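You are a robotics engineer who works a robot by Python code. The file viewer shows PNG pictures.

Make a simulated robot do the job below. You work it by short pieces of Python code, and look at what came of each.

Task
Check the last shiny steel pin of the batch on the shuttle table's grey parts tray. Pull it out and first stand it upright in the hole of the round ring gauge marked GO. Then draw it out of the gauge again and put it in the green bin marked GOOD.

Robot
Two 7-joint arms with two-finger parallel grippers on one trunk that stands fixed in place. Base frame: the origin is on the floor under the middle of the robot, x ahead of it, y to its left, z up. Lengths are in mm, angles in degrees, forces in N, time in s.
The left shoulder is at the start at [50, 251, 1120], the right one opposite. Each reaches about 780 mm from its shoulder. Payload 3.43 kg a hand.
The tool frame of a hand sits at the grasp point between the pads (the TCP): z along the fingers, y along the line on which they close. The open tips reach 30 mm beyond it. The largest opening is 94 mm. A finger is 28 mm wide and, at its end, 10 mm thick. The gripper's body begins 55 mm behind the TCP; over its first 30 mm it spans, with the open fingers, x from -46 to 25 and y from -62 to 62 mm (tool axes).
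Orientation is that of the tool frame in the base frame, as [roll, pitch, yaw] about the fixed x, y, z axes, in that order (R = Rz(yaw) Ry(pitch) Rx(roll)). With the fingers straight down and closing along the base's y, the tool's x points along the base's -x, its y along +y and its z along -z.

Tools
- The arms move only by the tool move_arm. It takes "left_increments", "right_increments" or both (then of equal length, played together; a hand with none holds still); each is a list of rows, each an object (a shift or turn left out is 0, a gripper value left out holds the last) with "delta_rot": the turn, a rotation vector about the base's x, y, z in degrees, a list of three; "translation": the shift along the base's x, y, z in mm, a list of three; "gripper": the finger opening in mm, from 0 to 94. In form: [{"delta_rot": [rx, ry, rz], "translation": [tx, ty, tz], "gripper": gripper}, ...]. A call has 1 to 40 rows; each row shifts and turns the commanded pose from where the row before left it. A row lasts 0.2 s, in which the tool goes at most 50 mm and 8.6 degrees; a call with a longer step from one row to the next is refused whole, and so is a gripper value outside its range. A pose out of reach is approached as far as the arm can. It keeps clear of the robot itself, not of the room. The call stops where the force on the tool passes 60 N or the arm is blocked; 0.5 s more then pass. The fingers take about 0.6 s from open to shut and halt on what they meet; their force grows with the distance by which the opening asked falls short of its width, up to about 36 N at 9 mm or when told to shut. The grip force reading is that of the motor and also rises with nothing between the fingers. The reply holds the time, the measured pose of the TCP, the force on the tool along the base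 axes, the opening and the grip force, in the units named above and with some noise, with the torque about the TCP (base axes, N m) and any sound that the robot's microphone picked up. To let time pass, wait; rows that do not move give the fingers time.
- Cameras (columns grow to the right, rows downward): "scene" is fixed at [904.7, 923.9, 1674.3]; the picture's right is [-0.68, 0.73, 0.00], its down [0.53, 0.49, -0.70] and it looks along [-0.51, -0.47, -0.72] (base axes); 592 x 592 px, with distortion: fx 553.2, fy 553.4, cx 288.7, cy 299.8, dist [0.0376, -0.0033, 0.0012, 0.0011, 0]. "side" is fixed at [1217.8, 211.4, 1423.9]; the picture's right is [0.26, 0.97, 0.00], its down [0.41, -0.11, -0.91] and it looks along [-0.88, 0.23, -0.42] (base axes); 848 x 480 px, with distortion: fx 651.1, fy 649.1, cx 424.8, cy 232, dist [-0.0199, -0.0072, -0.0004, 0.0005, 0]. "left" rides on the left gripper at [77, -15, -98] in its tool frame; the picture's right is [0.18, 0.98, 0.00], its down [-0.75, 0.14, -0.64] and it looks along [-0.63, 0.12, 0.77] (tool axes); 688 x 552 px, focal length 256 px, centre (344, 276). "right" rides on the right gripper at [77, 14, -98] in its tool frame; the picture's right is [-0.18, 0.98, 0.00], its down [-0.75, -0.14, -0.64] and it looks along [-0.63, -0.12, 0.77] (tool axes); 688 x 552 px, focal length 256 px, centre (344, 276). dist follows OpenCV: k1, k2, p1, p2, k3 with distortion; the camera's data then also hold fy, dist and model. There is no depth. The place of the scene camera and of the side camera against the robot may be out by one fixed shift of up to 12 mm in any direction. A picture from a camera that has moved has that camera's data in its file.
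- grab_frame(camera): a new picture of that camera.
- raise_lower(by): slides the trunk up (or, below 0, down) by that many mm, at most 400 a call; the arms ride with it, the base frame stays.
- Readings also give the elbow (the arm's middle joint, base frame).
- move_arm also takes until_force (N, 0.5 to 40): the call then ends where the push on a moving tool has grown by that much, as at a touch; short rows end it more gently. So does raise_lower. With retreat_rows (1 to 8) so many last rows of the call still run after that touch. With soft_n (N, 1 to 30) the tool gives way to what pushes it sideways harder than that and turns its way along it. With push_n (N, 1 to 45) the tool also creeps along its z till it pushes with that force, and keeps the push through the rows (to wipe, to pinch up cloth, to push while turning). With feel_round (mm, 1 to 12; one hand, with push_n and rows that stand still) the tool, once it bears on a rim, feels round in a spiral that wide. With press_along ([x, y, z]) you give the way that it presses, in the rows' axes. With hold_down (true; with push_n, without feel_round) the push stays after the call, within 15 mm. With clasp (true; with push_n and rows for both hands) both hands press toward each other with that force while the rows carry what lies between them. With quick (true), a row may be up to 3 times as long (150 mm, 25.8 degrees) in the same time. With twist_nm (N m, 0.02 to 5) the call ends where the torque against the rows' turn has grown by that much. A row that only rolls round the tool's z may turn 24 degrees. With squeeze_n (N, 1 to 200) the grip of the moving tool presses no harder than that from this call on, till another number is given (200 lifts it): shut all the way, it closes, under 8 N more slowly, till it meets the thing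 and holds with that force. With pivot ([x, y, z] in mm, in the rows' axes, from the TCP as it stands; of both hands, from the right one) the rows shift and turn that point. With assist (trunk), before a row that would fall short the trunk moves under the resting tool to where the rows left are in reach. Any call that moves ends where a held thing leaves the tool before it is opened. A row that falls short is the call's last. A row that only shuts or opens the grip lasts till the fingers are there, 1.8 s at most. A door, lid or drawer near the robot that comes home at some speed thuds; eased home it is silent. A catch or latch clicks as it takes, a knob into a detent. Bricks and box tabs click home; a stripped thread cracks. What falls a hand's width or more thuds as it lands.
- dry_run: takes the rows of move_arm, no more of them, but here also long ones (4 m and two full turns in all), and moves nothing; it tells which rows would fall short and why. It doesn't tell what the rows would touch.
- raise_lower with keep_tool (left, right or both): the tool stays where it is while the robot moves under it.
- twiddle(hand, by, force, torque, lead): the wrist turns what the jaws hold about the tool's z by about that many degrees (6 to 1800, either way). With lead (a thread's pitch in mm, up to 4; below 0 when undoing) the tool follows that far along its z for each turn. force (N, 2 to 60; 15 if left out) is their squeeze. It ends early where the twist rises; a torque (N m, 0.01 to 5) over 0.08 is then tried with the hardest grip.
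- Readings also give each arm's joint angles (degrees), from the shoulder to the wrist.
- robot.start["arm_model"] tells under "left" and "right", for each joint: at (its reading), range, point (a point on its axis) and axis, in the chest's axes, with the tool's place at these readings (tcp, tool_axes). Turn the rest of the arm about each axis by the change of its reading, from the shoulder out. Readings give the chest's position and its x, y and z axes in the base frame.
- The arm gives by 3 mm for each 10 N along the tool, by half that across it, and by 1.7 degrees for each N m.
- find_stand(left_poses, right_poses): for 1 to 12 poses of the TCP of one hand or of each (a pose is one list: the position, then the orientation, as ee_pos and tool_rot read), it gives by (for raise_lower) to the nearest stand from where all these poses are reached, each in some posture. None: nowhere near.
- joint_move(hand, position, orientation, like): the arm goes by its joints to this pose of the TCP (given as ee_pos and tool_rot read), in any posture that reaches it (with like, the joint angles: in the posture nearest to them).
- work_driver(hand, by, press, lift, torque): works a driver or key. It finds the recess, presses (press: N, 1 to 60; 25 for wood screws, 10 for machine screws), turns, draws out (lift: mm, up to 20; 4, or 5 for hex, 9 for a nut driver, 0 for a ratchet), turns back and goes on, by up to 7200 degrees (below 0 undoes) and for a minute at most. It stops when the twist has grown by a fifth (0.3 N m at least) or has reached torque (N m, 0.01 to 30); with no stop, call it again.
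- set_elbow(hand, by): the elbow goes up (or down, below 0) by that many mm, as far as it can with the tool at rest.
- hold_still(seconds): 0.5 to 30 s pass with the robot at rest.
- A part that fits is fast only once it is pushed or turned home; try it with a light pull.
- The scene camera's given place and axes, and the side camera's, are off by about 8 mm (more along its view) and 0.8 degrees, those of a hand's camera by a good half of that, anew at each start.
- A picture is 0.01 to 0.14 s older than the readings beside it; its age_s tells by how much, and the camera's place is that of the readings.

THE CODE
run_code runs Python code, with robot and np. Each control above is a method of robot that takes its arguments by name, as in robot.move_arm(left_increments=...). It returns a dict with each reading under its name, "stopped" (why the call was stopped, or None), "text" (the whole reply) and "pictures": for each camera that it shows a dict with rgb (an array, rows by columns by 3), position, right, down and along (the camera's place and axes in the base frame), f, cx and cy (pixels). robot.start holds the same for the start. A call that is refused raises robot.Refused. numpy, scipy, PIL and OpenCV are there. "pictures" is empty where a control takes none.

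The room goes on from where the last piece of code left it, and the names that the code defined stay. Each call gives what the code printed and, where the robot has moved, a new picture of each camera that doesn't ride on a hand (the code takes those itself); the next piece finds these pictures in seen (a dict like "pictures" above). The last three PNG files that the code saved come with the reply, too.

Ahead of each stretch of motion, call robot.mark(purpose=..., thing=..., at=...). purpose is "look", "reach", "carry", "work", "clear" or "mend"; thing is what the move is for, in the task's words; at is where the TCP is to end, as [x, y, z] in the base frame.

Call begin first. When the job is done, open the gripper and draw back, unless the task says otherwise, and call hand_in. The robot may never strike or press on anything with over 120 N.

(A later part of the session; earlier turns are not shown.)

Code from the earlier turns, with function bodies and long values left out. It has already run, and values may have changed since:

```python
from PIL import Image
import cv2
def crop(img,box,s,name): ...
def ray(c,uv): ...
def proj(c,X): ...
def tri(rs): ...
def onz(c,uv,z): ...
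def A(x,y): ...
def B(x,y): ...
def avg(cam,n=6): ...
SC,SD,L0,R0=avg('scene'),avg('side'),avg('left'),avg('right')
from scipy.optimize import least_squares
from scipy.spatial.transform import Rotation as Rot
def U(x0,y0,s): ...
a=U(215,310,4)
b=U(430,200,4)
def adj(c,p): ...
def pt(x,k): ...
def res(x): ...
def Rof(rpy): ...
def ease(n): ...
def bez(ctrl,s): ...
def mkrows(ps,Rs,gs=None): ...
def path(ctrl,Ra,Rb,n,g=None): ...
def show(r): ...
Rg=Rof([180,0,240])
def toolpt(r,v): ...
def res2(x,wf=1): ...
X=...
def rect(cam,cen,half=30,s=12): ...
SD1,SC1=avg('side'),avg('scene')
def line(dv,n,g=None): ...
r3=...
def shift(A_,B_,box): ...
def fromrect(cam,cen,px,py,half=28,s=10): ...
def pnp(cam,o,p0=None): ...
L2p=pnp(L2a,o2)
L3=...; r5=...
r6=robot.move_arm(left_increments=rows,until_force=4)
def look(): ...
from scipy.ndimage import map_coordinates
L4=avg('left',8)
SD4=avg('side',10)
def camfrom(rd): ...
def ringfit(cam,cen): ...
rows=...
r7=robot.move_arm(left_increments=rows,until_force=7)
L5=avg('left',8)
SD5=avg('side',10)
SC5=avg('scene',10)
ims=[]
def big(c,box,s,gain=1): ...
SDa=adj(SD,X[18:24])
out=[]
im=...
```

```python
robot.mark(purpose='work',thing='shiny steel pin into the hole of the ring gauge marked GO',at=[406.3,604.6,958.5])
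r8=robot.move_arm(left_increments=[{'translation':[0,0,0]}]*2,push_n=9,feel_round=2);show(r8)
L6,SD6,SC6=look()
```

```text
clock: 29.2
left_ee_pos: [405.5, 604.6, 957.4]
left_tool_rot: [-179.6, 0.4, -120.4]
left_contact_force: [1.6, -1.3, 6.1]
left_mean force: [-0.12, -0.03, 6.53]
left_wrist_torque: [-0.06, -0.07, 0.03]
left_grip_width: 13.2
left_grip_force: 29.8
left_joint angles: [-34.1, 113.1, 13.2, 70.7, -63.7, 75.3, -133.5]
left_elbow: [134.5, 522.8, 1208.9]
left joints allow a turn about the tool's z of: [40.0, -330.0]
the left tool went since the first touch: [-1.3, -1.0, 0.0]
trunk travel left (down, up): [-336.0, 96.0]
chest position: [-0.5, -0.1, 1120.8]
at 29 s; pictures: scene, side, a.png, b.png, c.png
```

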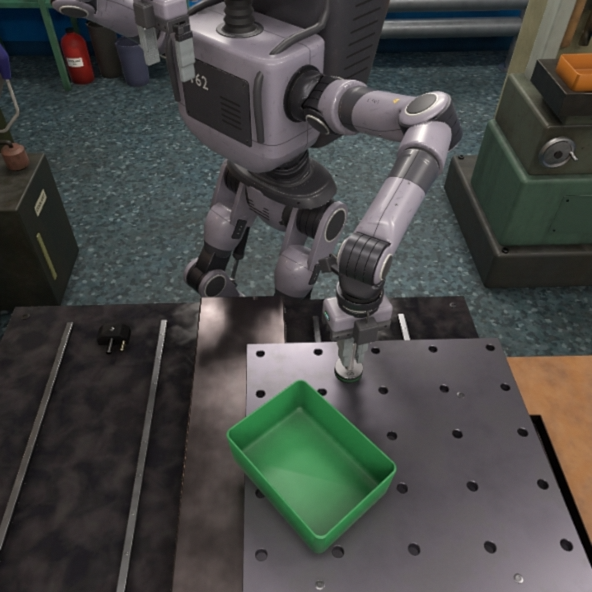

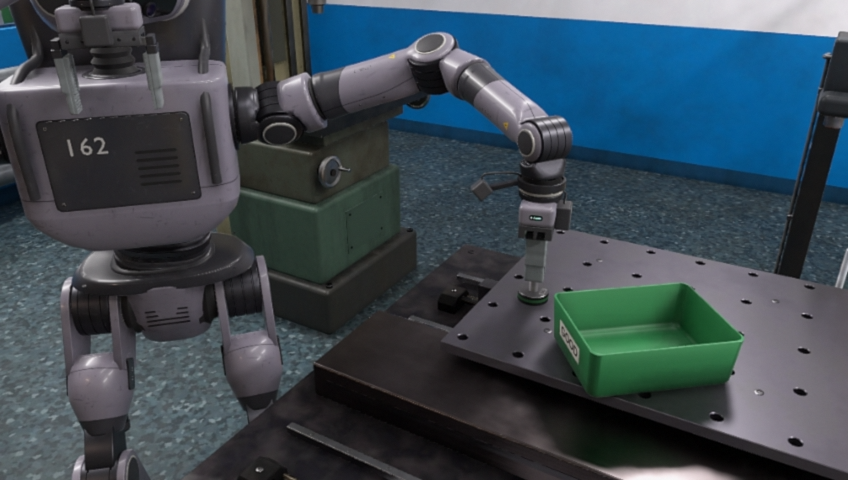

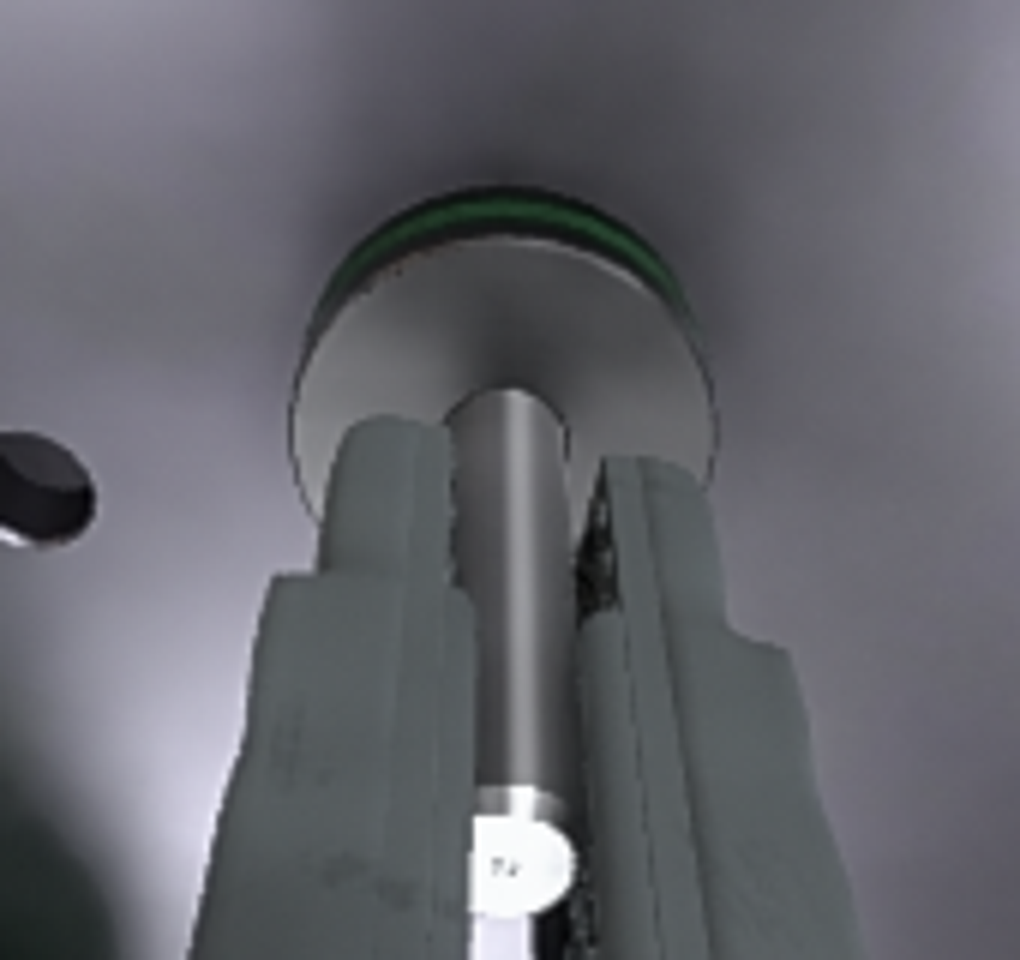

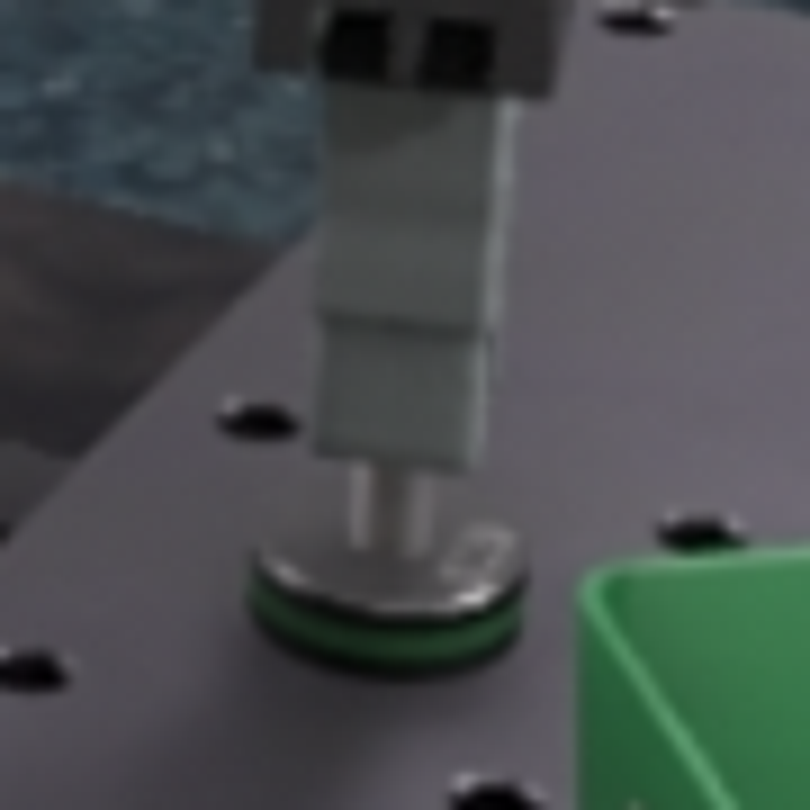

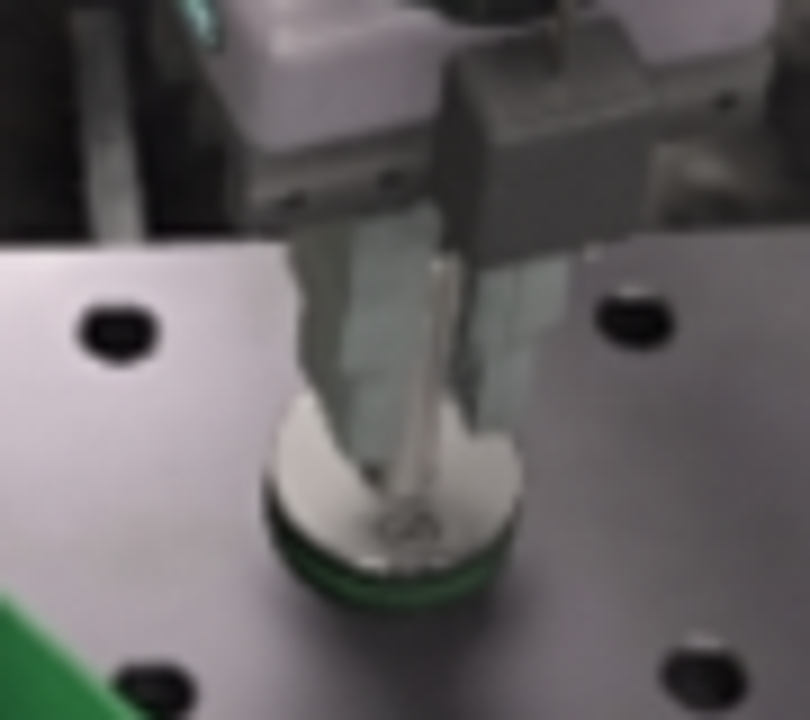

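```python
robot.mark(purpose='clear',thing='shiny steel pin standing in the ring gauge marked GO',at=[405.5,604.6,957.5])
r9=robot.move_arm(left_increments=[{'translation':[0,0,1.2]},{'gripper':30}]);show(r9)
r10=robot.hold_still(seconds=1.2);show(r10)
L7,SD7,SC7=look()
```

```text
clock: 30.2
left_ee_pos: [403.5, 605.9, 953.6]
left_tool_rot: [-179.9, 0.1, -119.9]
left_contact_force: [0.9, -0.5, -0.4]
left_wrist_torque: [0.0, -0.01, 0.0]
left_grip_width: 30.3
left_grip_force: 0.0
left_joint angles: [-34.5, 113.0, 13.0, 70.7, -63.7, 75.3, -133.1]
left_elbow: [134.5, 522.8, 1208.9]
left joints allow a turn about the tool's z of: [40.0, -330.0]
trunk travel left (down, up): [-336.0, 96.0]
chest position: [-0.5, 0.4, 1120.7]
clock: 31.4
left_ee_pos: [403.6, 606.0, 953.7]
left_tool_rot: [-179.9, 0.1, -119.9]
left_contact_force: [0.2, -0.5, 1.1]
left_mean force: [-0.3, 0.17, -0.05]
left_wrist_torque: [0.0, 0.02, 0.0]
left_grip_width: 30.3
left_grip_force: 0.1
left_joint angles: [-34.5, 113.1, 13.0, 70.7, -63.7, 75.3, -133.0]
left_elbow: [134.5, 522.8, 1208.9]
trunk travel left (down, up): [-336.0, 96.0]
chest position: [0.2, 0.5, 1119.1]
at 31 s; pictures: scene, side, a.png, b.png, c.png
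```

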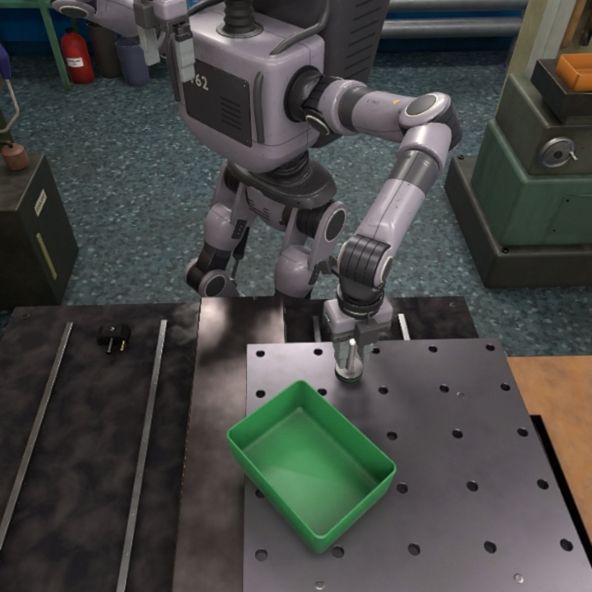

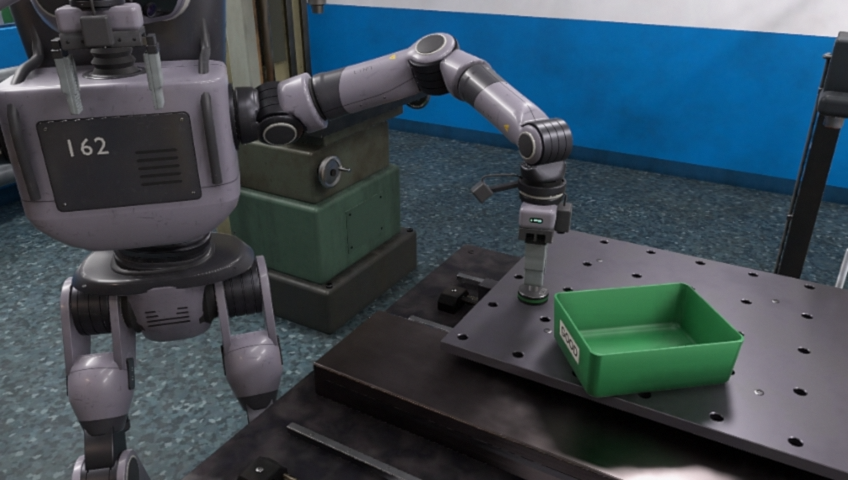

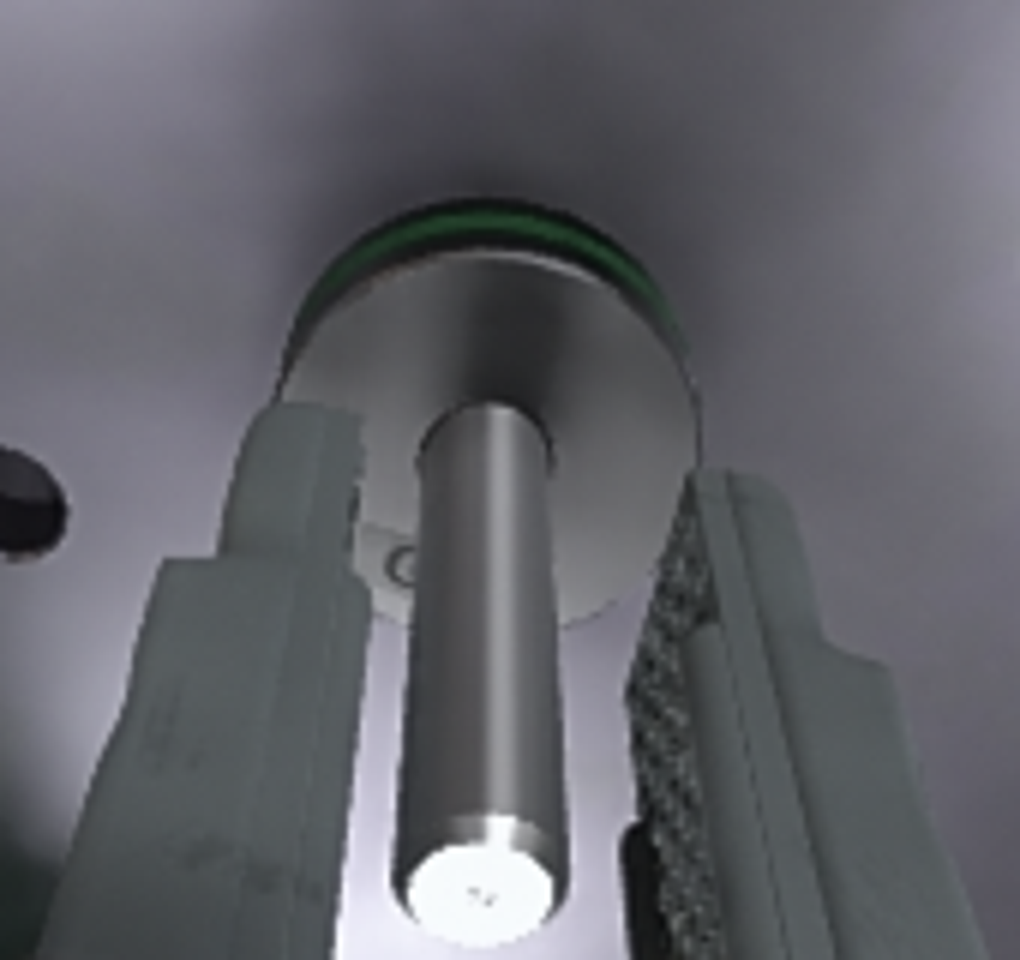

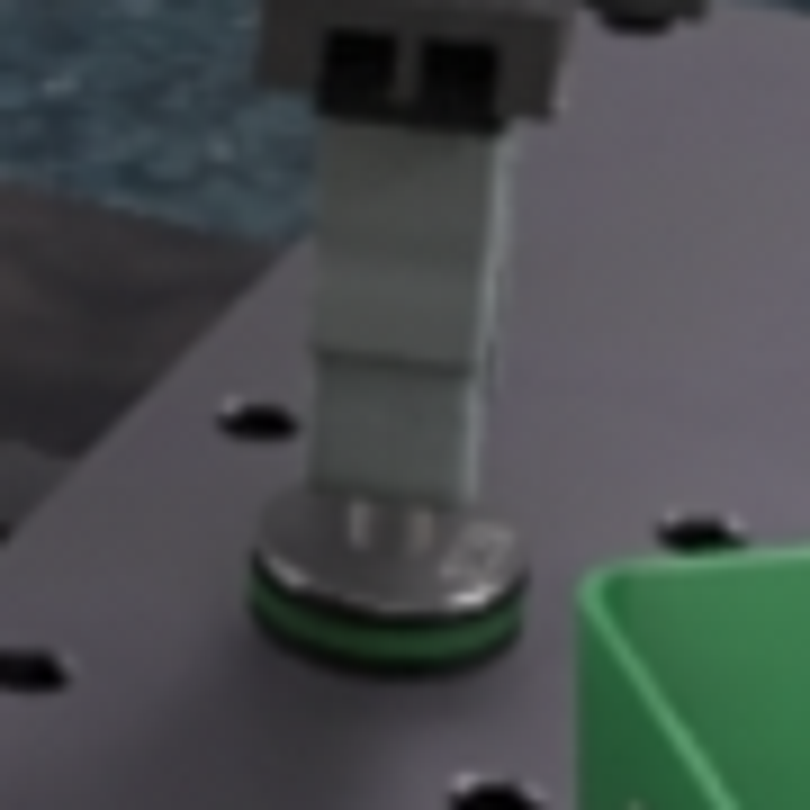

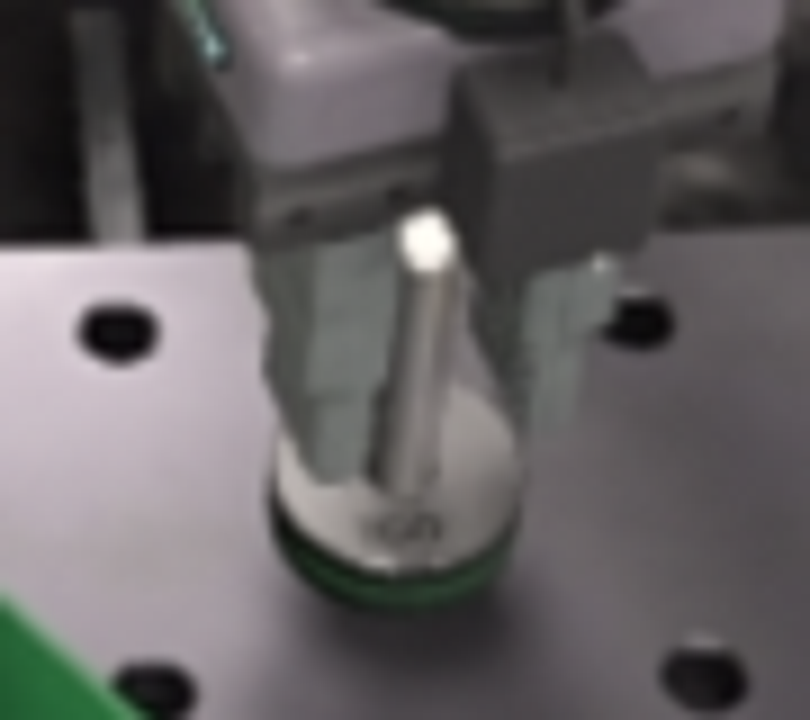

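```python
SCa=adj(SC,X[12:18]);h=U(305,315,9)
o,v=ray(SCa,h(428,241));t=np.dot(np.array([405.5,604.5])-o[:2],v[:2])/np.dot(v[:2],v[:2]);print('pin top standing in gauge',o+t*v)
robot.mark(purpose='reach',thing='shiny steel pin in the ring gauge',at=[405.5,604.8,956.5])
r11=robot.move_arm(left_increments=[{'translation':[1.9,-1.1,3],'gripper':22},{'gripper':0}]);show(r11)
L8=avg('left',3);crop(L8['rgb'],(260,150,430,310),6,'d.png')
if not r11['stopped'] and 11<r11['left_grip_width']<15:
    robot.mark(purpose='work',thing='shiny steel pin out of the ring gauge',at=[405.5,604.8,980])
    r12=robot.move_arm(left_increments=[{'translation':[0,0,z]} for z in (2,3,4,5,5,5)],until_force=8);show(r12)
L9,SD9,SC9=look()
```

```text
pin top standing in gauge [405.15 605.05 969.83]
clock: 32.8
left_ee_pos: [405.4, 603.5, 957.8]
left_tool_rot: [-179.9, 0.1, -119.9]
left_contact_force: [-0.4, 0.3, 0.2]
left_wrist_torque: [0.04, 0.0, 0.03]
left_grip_width: 13.1
left_grip_force: 23.8
left_joint angles: [-34.4, 113.4, 13.1, 70.7, -63.5, 75.6, -132.8]
left_elbow: [136.8, 520.0, 1210.3]
left joints allow a turn about the tool's z of: [40.0, -330.0]
trunk travel left (down, up): [-336.0, 96.0]
chest position: [0.2, 0.5, 1119.1]
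clock: 34.4
left_ee_pos: [406.9, 604.9, 981.0]
left_tool_rot: [-179.9, 0.1, -119.9]
left_contact_force: [-0.3, 0.7, -1.4]
left_wrist_torque: [-0.01, 0.0, 0.01]
left_grip_width: 13.1
left_grip_force: 23.4
left_joint angles: [-31.5, 114.4, 13.1, 69.8, -63.1, 78.9, -133.3]
left_elbow: [132.8, 522.8, 1221.2]
left joints allow a turn about the tool's z of: [40.0, -330.0]
trunk travel left (down, up): [-336.0, 96.0]
chest position: [0.2, 0.5, 1119.1]
at 34 s; pictures: scene, side, a.png, b.png, c.png
```

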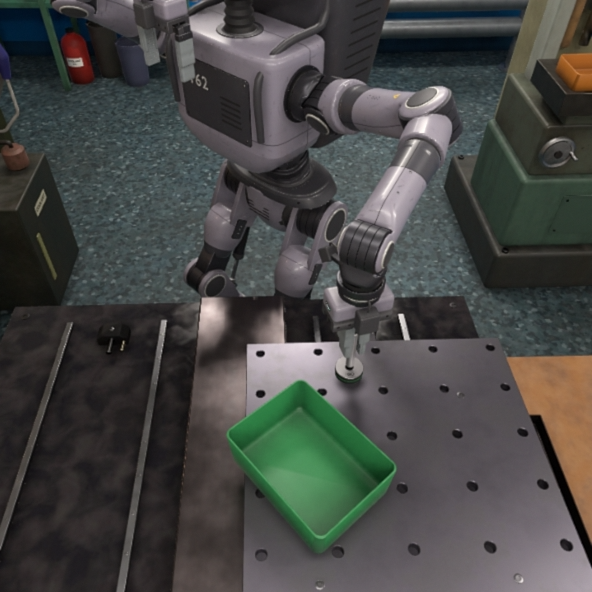

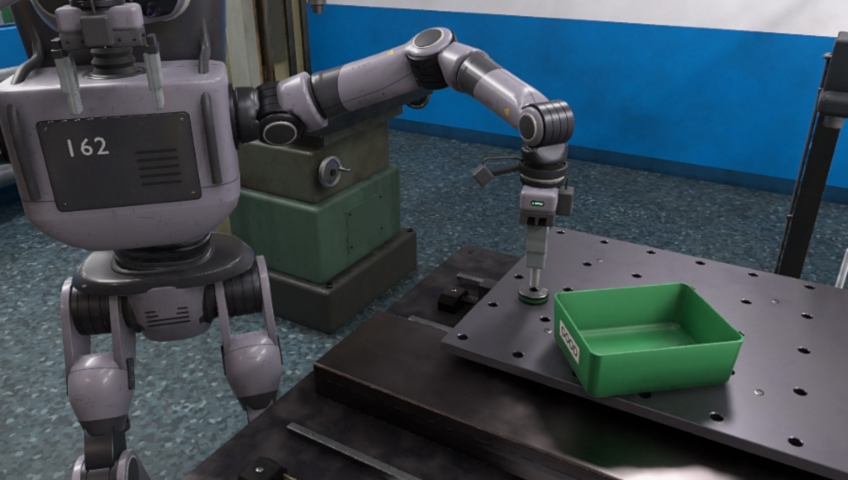

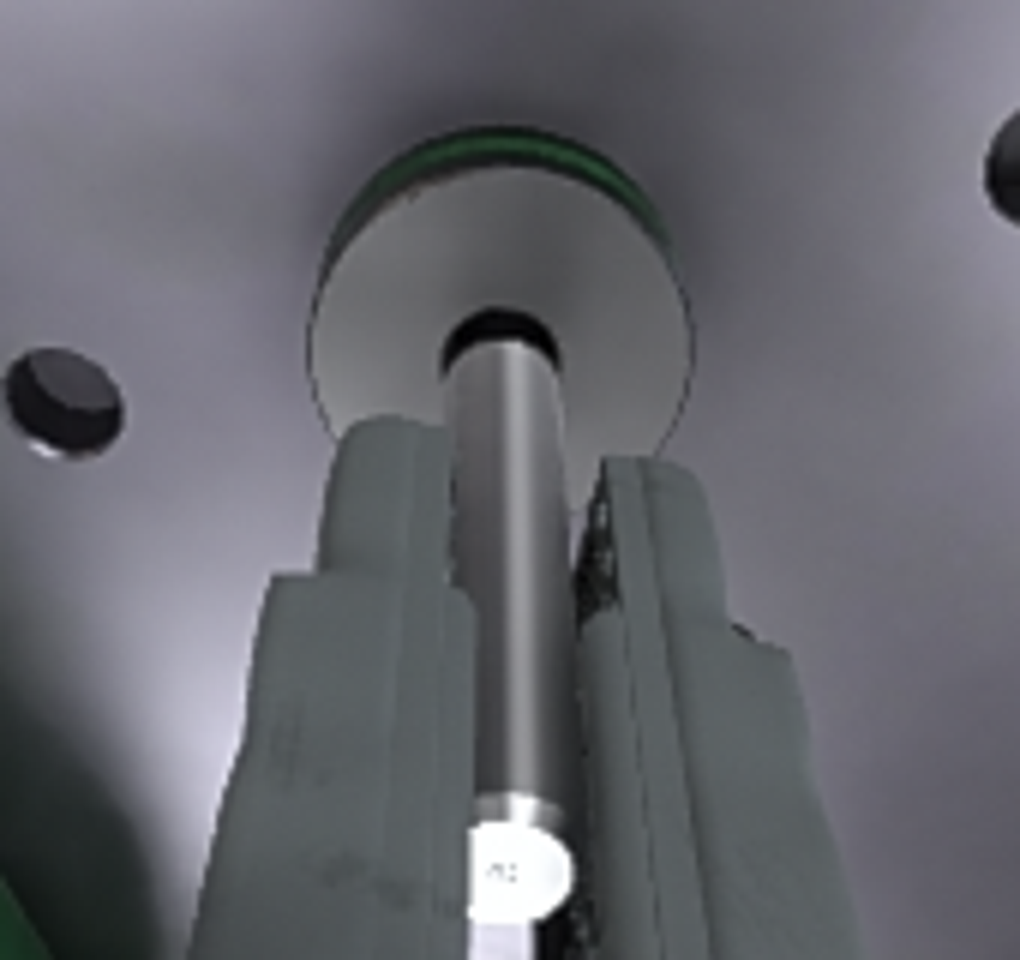

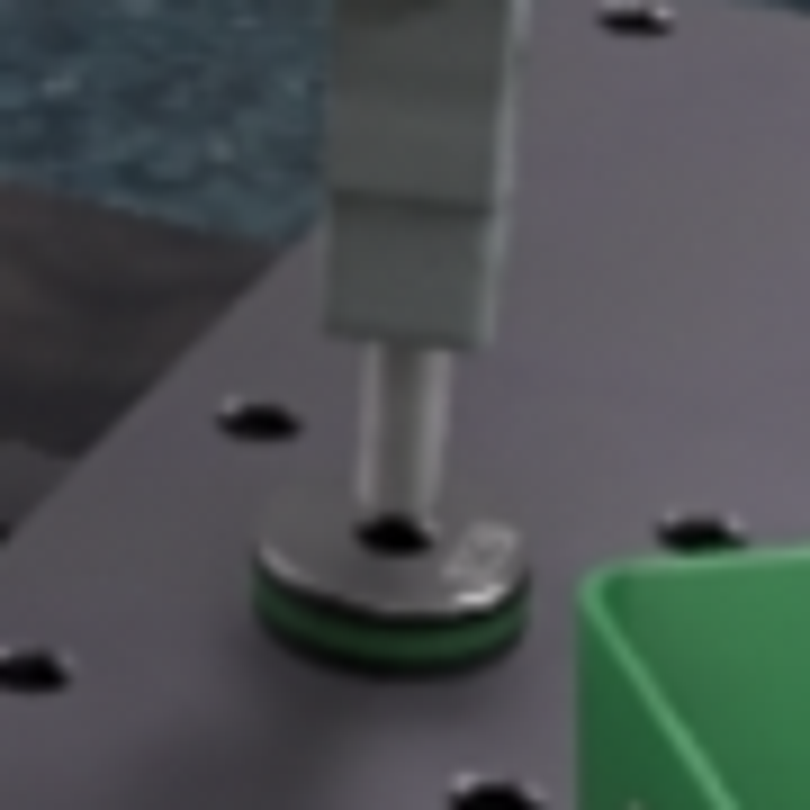

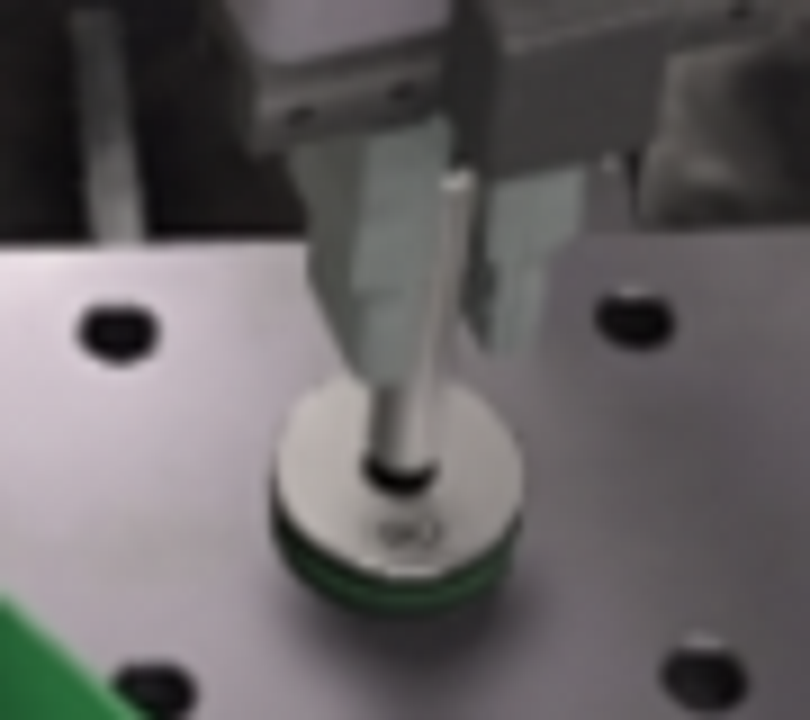

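```python
SCa,SDa=adj(SC,X[12:18]),adj(SD,X[18:24])
Bc=np.array([tri([ray(SCa,p),ray(SDa,q)])[0] for p,q in [(a(343,281),b(503,376)),(a(50,495),b(655,618)),(a(420,910),b(1251,558)),(a(722,630),b(1018,333))]])
print(Bc,Bc.mean(0))
# camera housing in the tool frame
Ri=Rof(r12['left_tool_rot']).inv()
for uv in ((483,177),(483,188),(472,174),(494,177)):
    o,v=ray(SDa,uv);o=Ri.apply(o-r12['left_ee_pos']);v=Ri.apply(v);print(o+v*(-17-o[1])/v[1])
wall=np.array([Bc[i]*(1-t)+Bc[(i+1)%4]*t-[0,0,dz] for i in range(4) for t in np.linspace(0,1,50) for dz in (0,15,30,45,60)])
boxes={'pin':([-7,-7,-12],[7,7,69]),'fing':([-14,-36,-55],[14,36,30]),'body':([-46,-55,-135],[32,55,-55]),'cam':([66,-42,-132],[110,8,-90]),'brk':([30,-25,-140],[80,10,-105])}
def clear(p,R):
    q=R.inv().apply(wall-p)
    return {k:float(np.linalg.norm(np.maximum(0,np.maximum(np.array(lo)-q,q-np.array(hi))),axis=1).min()) for k,(lo,hi) in boxes.items()}
def leanR(phi,th):
    u=np.array([np.cos(np.radians(phi)),np.sin(np.radians(phi)),0])
    return Rot.from_rotvec(np.radians(th)*np.cross([0,0,-1],u))*Rof([180,0,180+phi]),u
pc=np.array([406,604.6,981.])
plans={}
for phi,th,ext in((60,40,20),(70,40,25),(70,45,35),(80,45,35)):
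    Rb,u=leanR(phi,th);end=Bc.mean(0)+u*ext;end[2]=892+6*np.sin(np.radians(th))
    pb=end-Rb.apply([0,0,68.5]);pre=pb+[0,0,10]
    ctrl=[pc,pc+[5,0,110],[pb[0]-40,pb[1]-15,1090],pre+[0,0,90],pre]
    n=14;S=ease(n);rv=(Rb*Rg.inv()).as_rotvec()
    ps=[bez(ctrl,s) for s in S];Rs=[Rot.from_rotvec(rv*min(1,s/0.9))*Rg for s in S]
    cl=[clear(bez(ctrl,s),Rot.from_rotvec(rv*min(1,s/0.9))*Rg) for s in np.linspace(0,1,60)]+[clear(pb,Rb)]
    rows=mkrows(ps,Rs)
    print(phi,th,pb,{k:round(min(c_[k] for c_ in cl)) for k in boxes},round(max(p[2] for p in ps)),max(np.linalg.norm(r['translation']) for r in rows),max(np.linalg.norm(r['delta_rot']) for r in rows))
    print(robot.dry_run(left_increments=rows+[{'translation':[0,0,-16]}])['text'])
    plans[(phi,th)]=(rows,pb,Rb,u)
```

```text
[[511.56 588.97 957.79]
 [650.96 573.93 955.53]
 [671.27 765.32 957.17]
 [530.43 779.44 957.81]] [591.05 676.92 957.08]
[  83.32  -17.   -107.84]
[ 82.72 -17.   -90.8 ]
[  99.66  -17.   -110.94]
[  67.26  -17.   -109.35]
60 40 [579.04 656.11 948.33] {'pin': 39, 'fing': 16, 'body': 12, 'cam': 28, 'brk': 41} 1066 30.88501358002607 4.944909643473657
every row is in reach
70 40 [584.54 659.03 948.33] {'pin': 39, 'fing': 24, 'body': 12, 'cam': 31, 'brk': 45} 1066 31.999137256138642 5.09095054669562
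left hand would fall short: row 12, 13, 15 (row 12: joint 1, 2 at its end (1 is at the shoulder); short by 19.0 mm and 0.0 degrees; another posture of the arm reaches the last pose; with assist the robot looks for a place from which the rows are in reach)
70 45 [586.46 664.29 944.68] {'pin': 40, 'fing': 23, 'body': 3, 'cam': 23, 'brk': 33} 1066 32.64958058139338 5.691754538701013
left hand would fall short: row 12, 13, 15 (row 12: joint 1, 2 at its end (1 is at the shoulder); short by 17.0 mm and 0.0 degrees; another posture of the arm reaches the last pose; with assist the robot looks for a place from which the rows are in reach)
80 45 [588.72 663.68 944.68] {'pin': 39, 'fing': 31, 'body': 10, 'cam': 27, 'brk': 37} 1066 33.00583473519114 6.061528439514138
left hand would fall short: row 10, 11, 12, 14, 15 (row 10: joint 1, 2 at its end (1 is at the shoulder); short by 18.0 mm and 3.0 degrees; another posture of the arm reaches the last pose; with assist the robot looks for a place from which the rows are in reach)
at 34 s; pictures: scene, side
```

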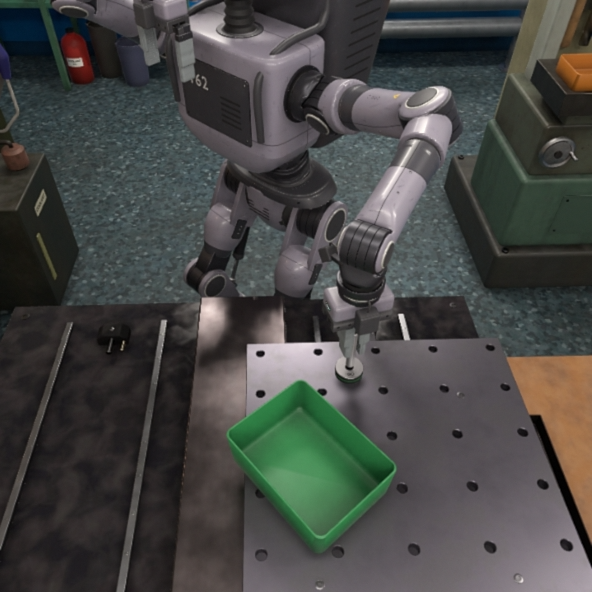

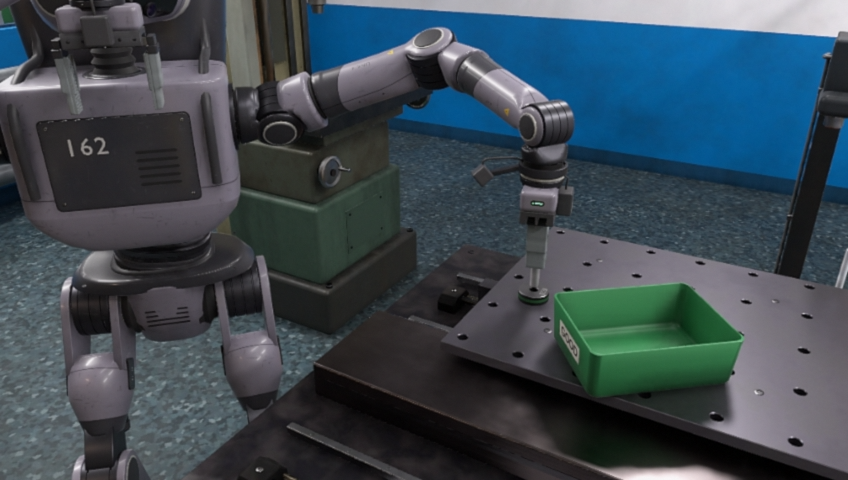

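```python
rows,pb,Rb,u=plans[(60,40)]
robot.mark(purpose='carry',thing='shiny steel pin into the green bin marked GOOD',at=[round(float(x),1) for x in pb])
r13=robot.move_arm(left_increments=rows);show(r13)
def look2():
    Lx=avg('left',3);crop(Lx['rgb'],(120,40,600,400),3,'a.png')
    S=avg('side',3);crop(S['rgb'],(480,180,780,420),4,'b.png')
    C=avg('scene',3);crop(C['rgb'],(190,310,430,570),4,'c.png')
    return Lx,S,C
L10,SD10,SC10=look2()
print(clear(np.array(r13['left_ee_pos']),Rof(r13['left_tool_rot'])))
```

```text
clock: 37.7
left_ee_pos: [579.3, 655.4, 959.3]
left_tool_rot: [-179.6, 39.9, -119.5]
left_contact_force: [-0.2, 0.3, -0.6]
left_wrist_torque: [-0.03, 0.02, 0.03]
left_grip_width: 13.1
left_grip_force: 23.7
left_joint angles: [-66.3, 138.0, 16.6, 45.5, -71.4, 42.7, -117.3]
left_elbow: [262.4, 443.0, 1192.8]
left joints allow a turn about the tool's z of: [50.0, -290.0]
trunk travel left (down, up): [-336.0, 96.0]
chest position: [0.3, 0.6, 1119.1]
{'pin': 49.515427333685174, 'fing': 19.848632058671985, 'body': 22.964534187782174, 'cam': 36.23406899148268, 'brk': 50.049066444415395}
at 38 s; pictures: scene, side, a.png, b.png, c.png
```

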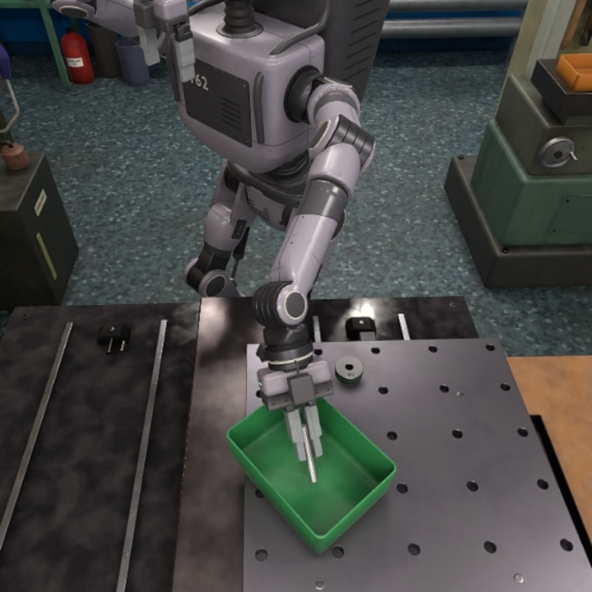

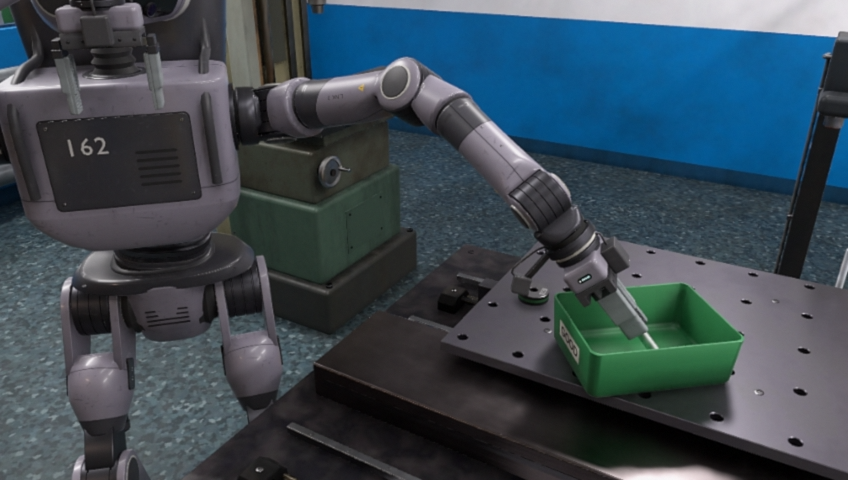

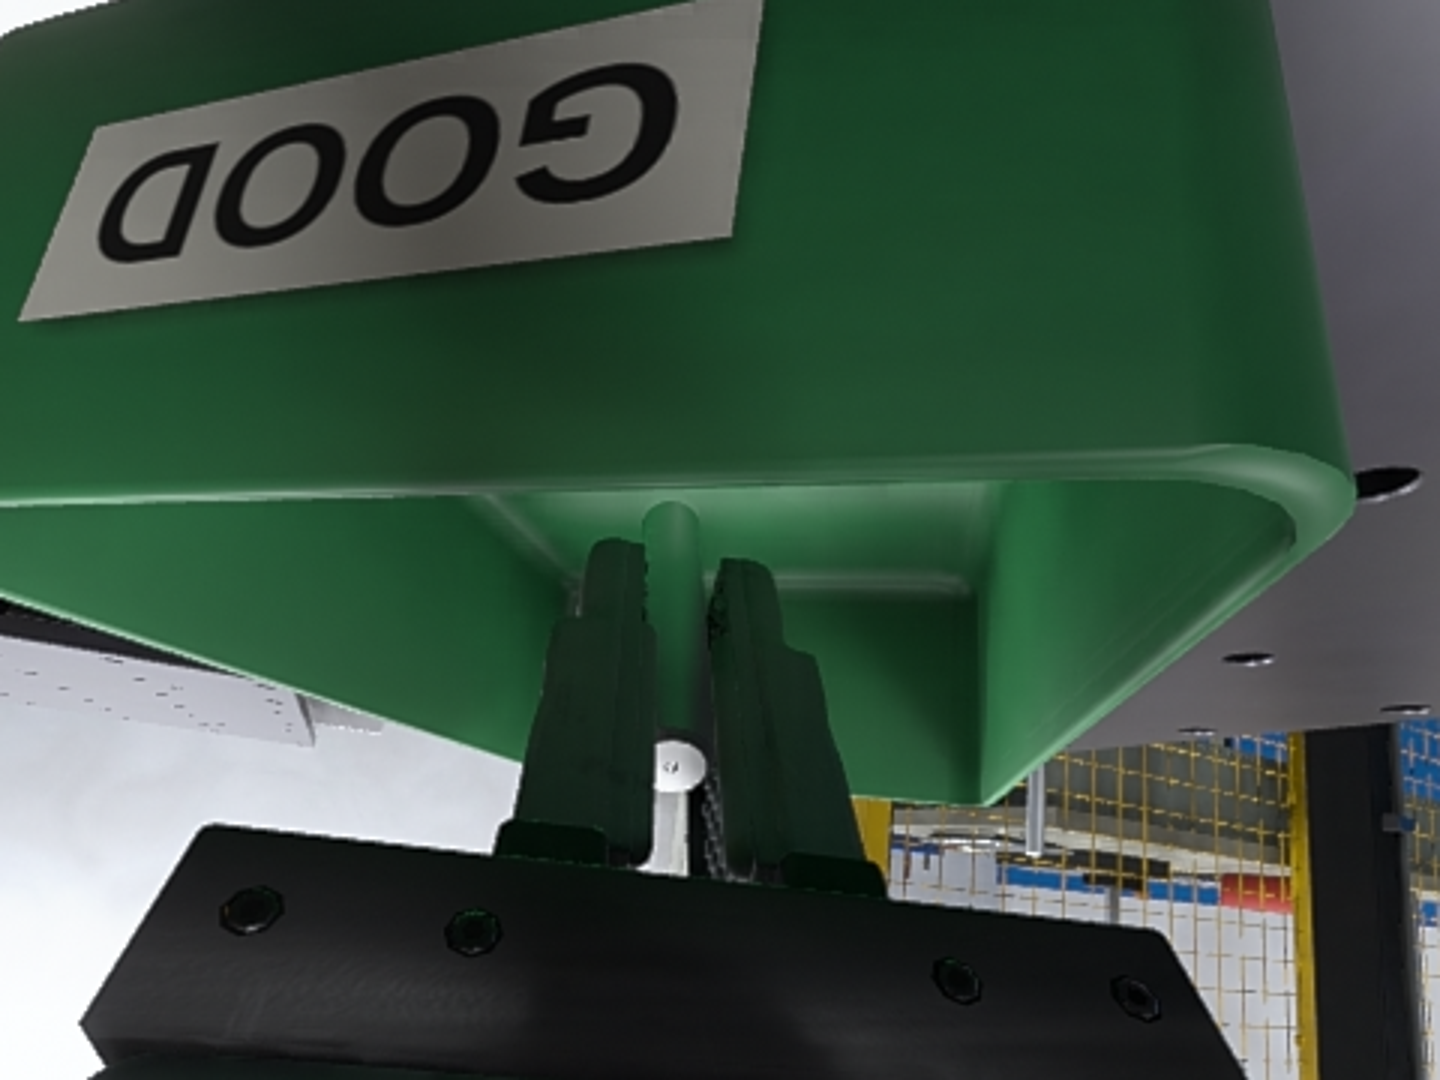

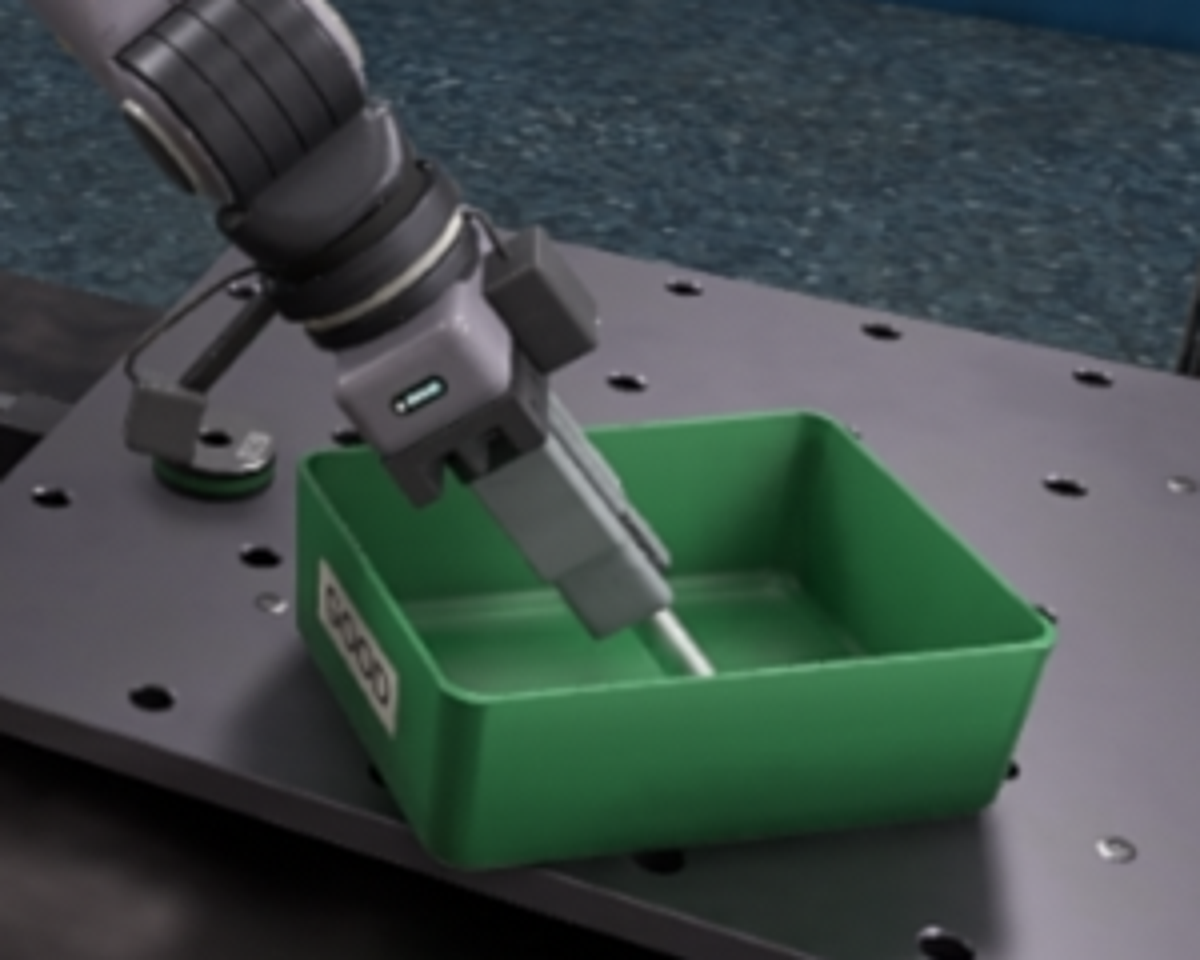

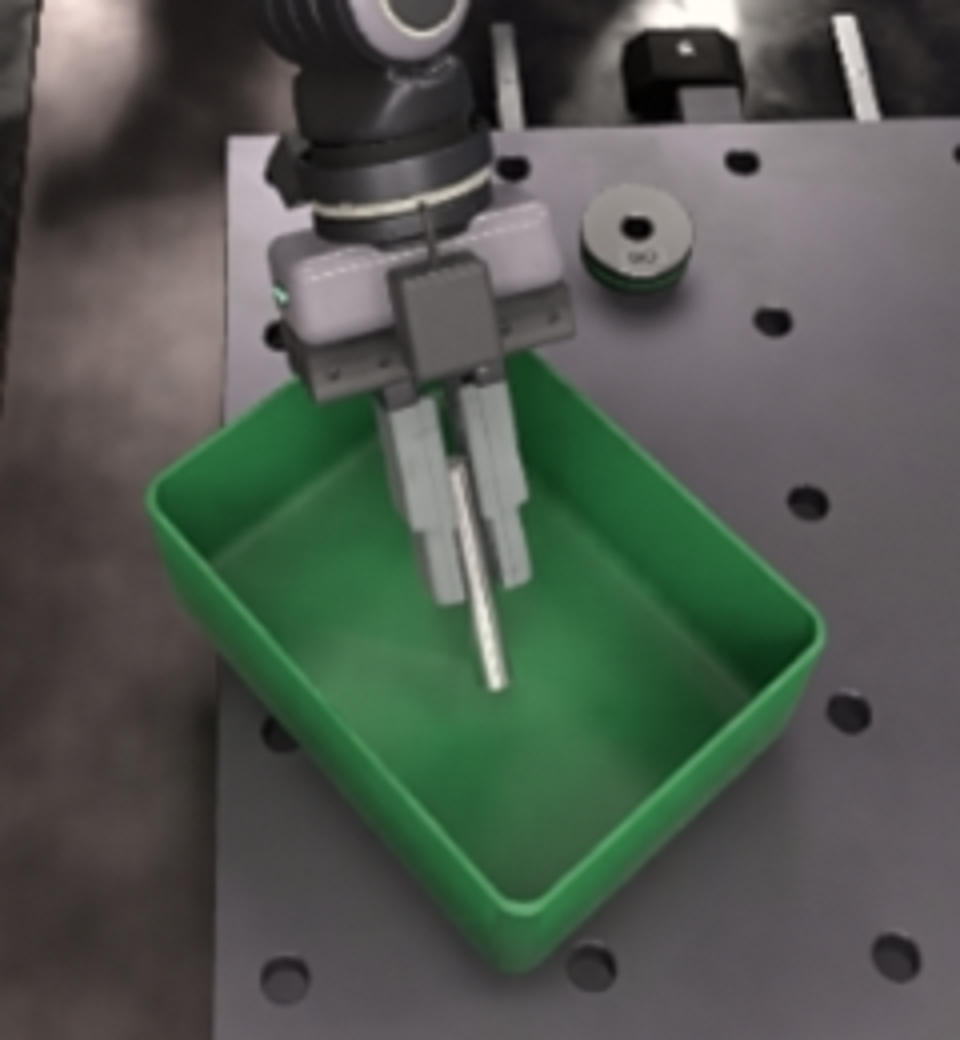

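```python
rows=[{'translation':[0,0,-z]} for z in (3,3,2,2,1.5,1.5,1.5)]
dr=robot.dry_run(left_increments=rows)['text'];print(dr)
robot.mark(purpose='carry',thing='shiny steel pin onto the floor of the green bin marked GOOD',at=[579,656,947])
r14=robot.move_arm(left_increments=rows,until_force=2.5);show(r14)
if r14['left_ee_pos'][2]<953:
    robot.mark(purpose='clear',thing='shiny steel pin in the green bin',at=[float(x) for x in r14['left_ee_pos']])
    r15=robot.move_arm(left_increments=[{'gripper':34}]);show(r15)
L11,SD11,SC11=look2()
```

```text
every row is in reach
clock: 39.4
left_ee_pos: [579.5, 654.4, 950.6]
left_tool_rot: [-179.7, 40.0, -119.6]
left_contact_force: [0.2, -0.5, 0.6]
left_wrist_torque: [0.01, -0.01, 0.02]
left_grip_width: 13.1
left_grip_force: 23.7
left_joint angles: [-66.4, 142.0, 6.2, 45.5, -59.9, 38.0, -119.1]
left_elbow: [270.9, 433.7, 1197.9]
left joints allow a turn about the tool's z of: [50.0, -290.0]
trunk travel left (down, up): [-336.0, 95.0]
chest position: [0.2, 0.4, 1119.2]
stopped in row 6 (left hand): the force on the tool changed by as much as was asked; the commanded pose now lies on the row's line, as far along as the tool got
clock: 40.2
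left_ee_pos: [579.4, 654.5, 950.7]
left_tool_rot: [-179.7, 40.0, -119.6]
left_contact_force: [0.2, 0.2, -0.1]
left_mean force: [0.27, -0.22, 0.09]
left_wrist_torque: [0.0, 0.0, -0.02]
left_grip_width: 34.1
left_grip_force: 0.1
left_joint angles: [-66.4, 142.0, 6.2, 45.5, -60.0, 38.0, -119.1]
left_elbow: [270.9, 433.7, 1197.9]
left joints allow a turn about the tool's z of: [50.0, -290.0]
trunk travel left (down, up): [-336.0, 95.0]
chest position: [0.2, 0.5, 1119.2]
at 40 s; pictures: scene, side, a.png, b.png, c.png
```

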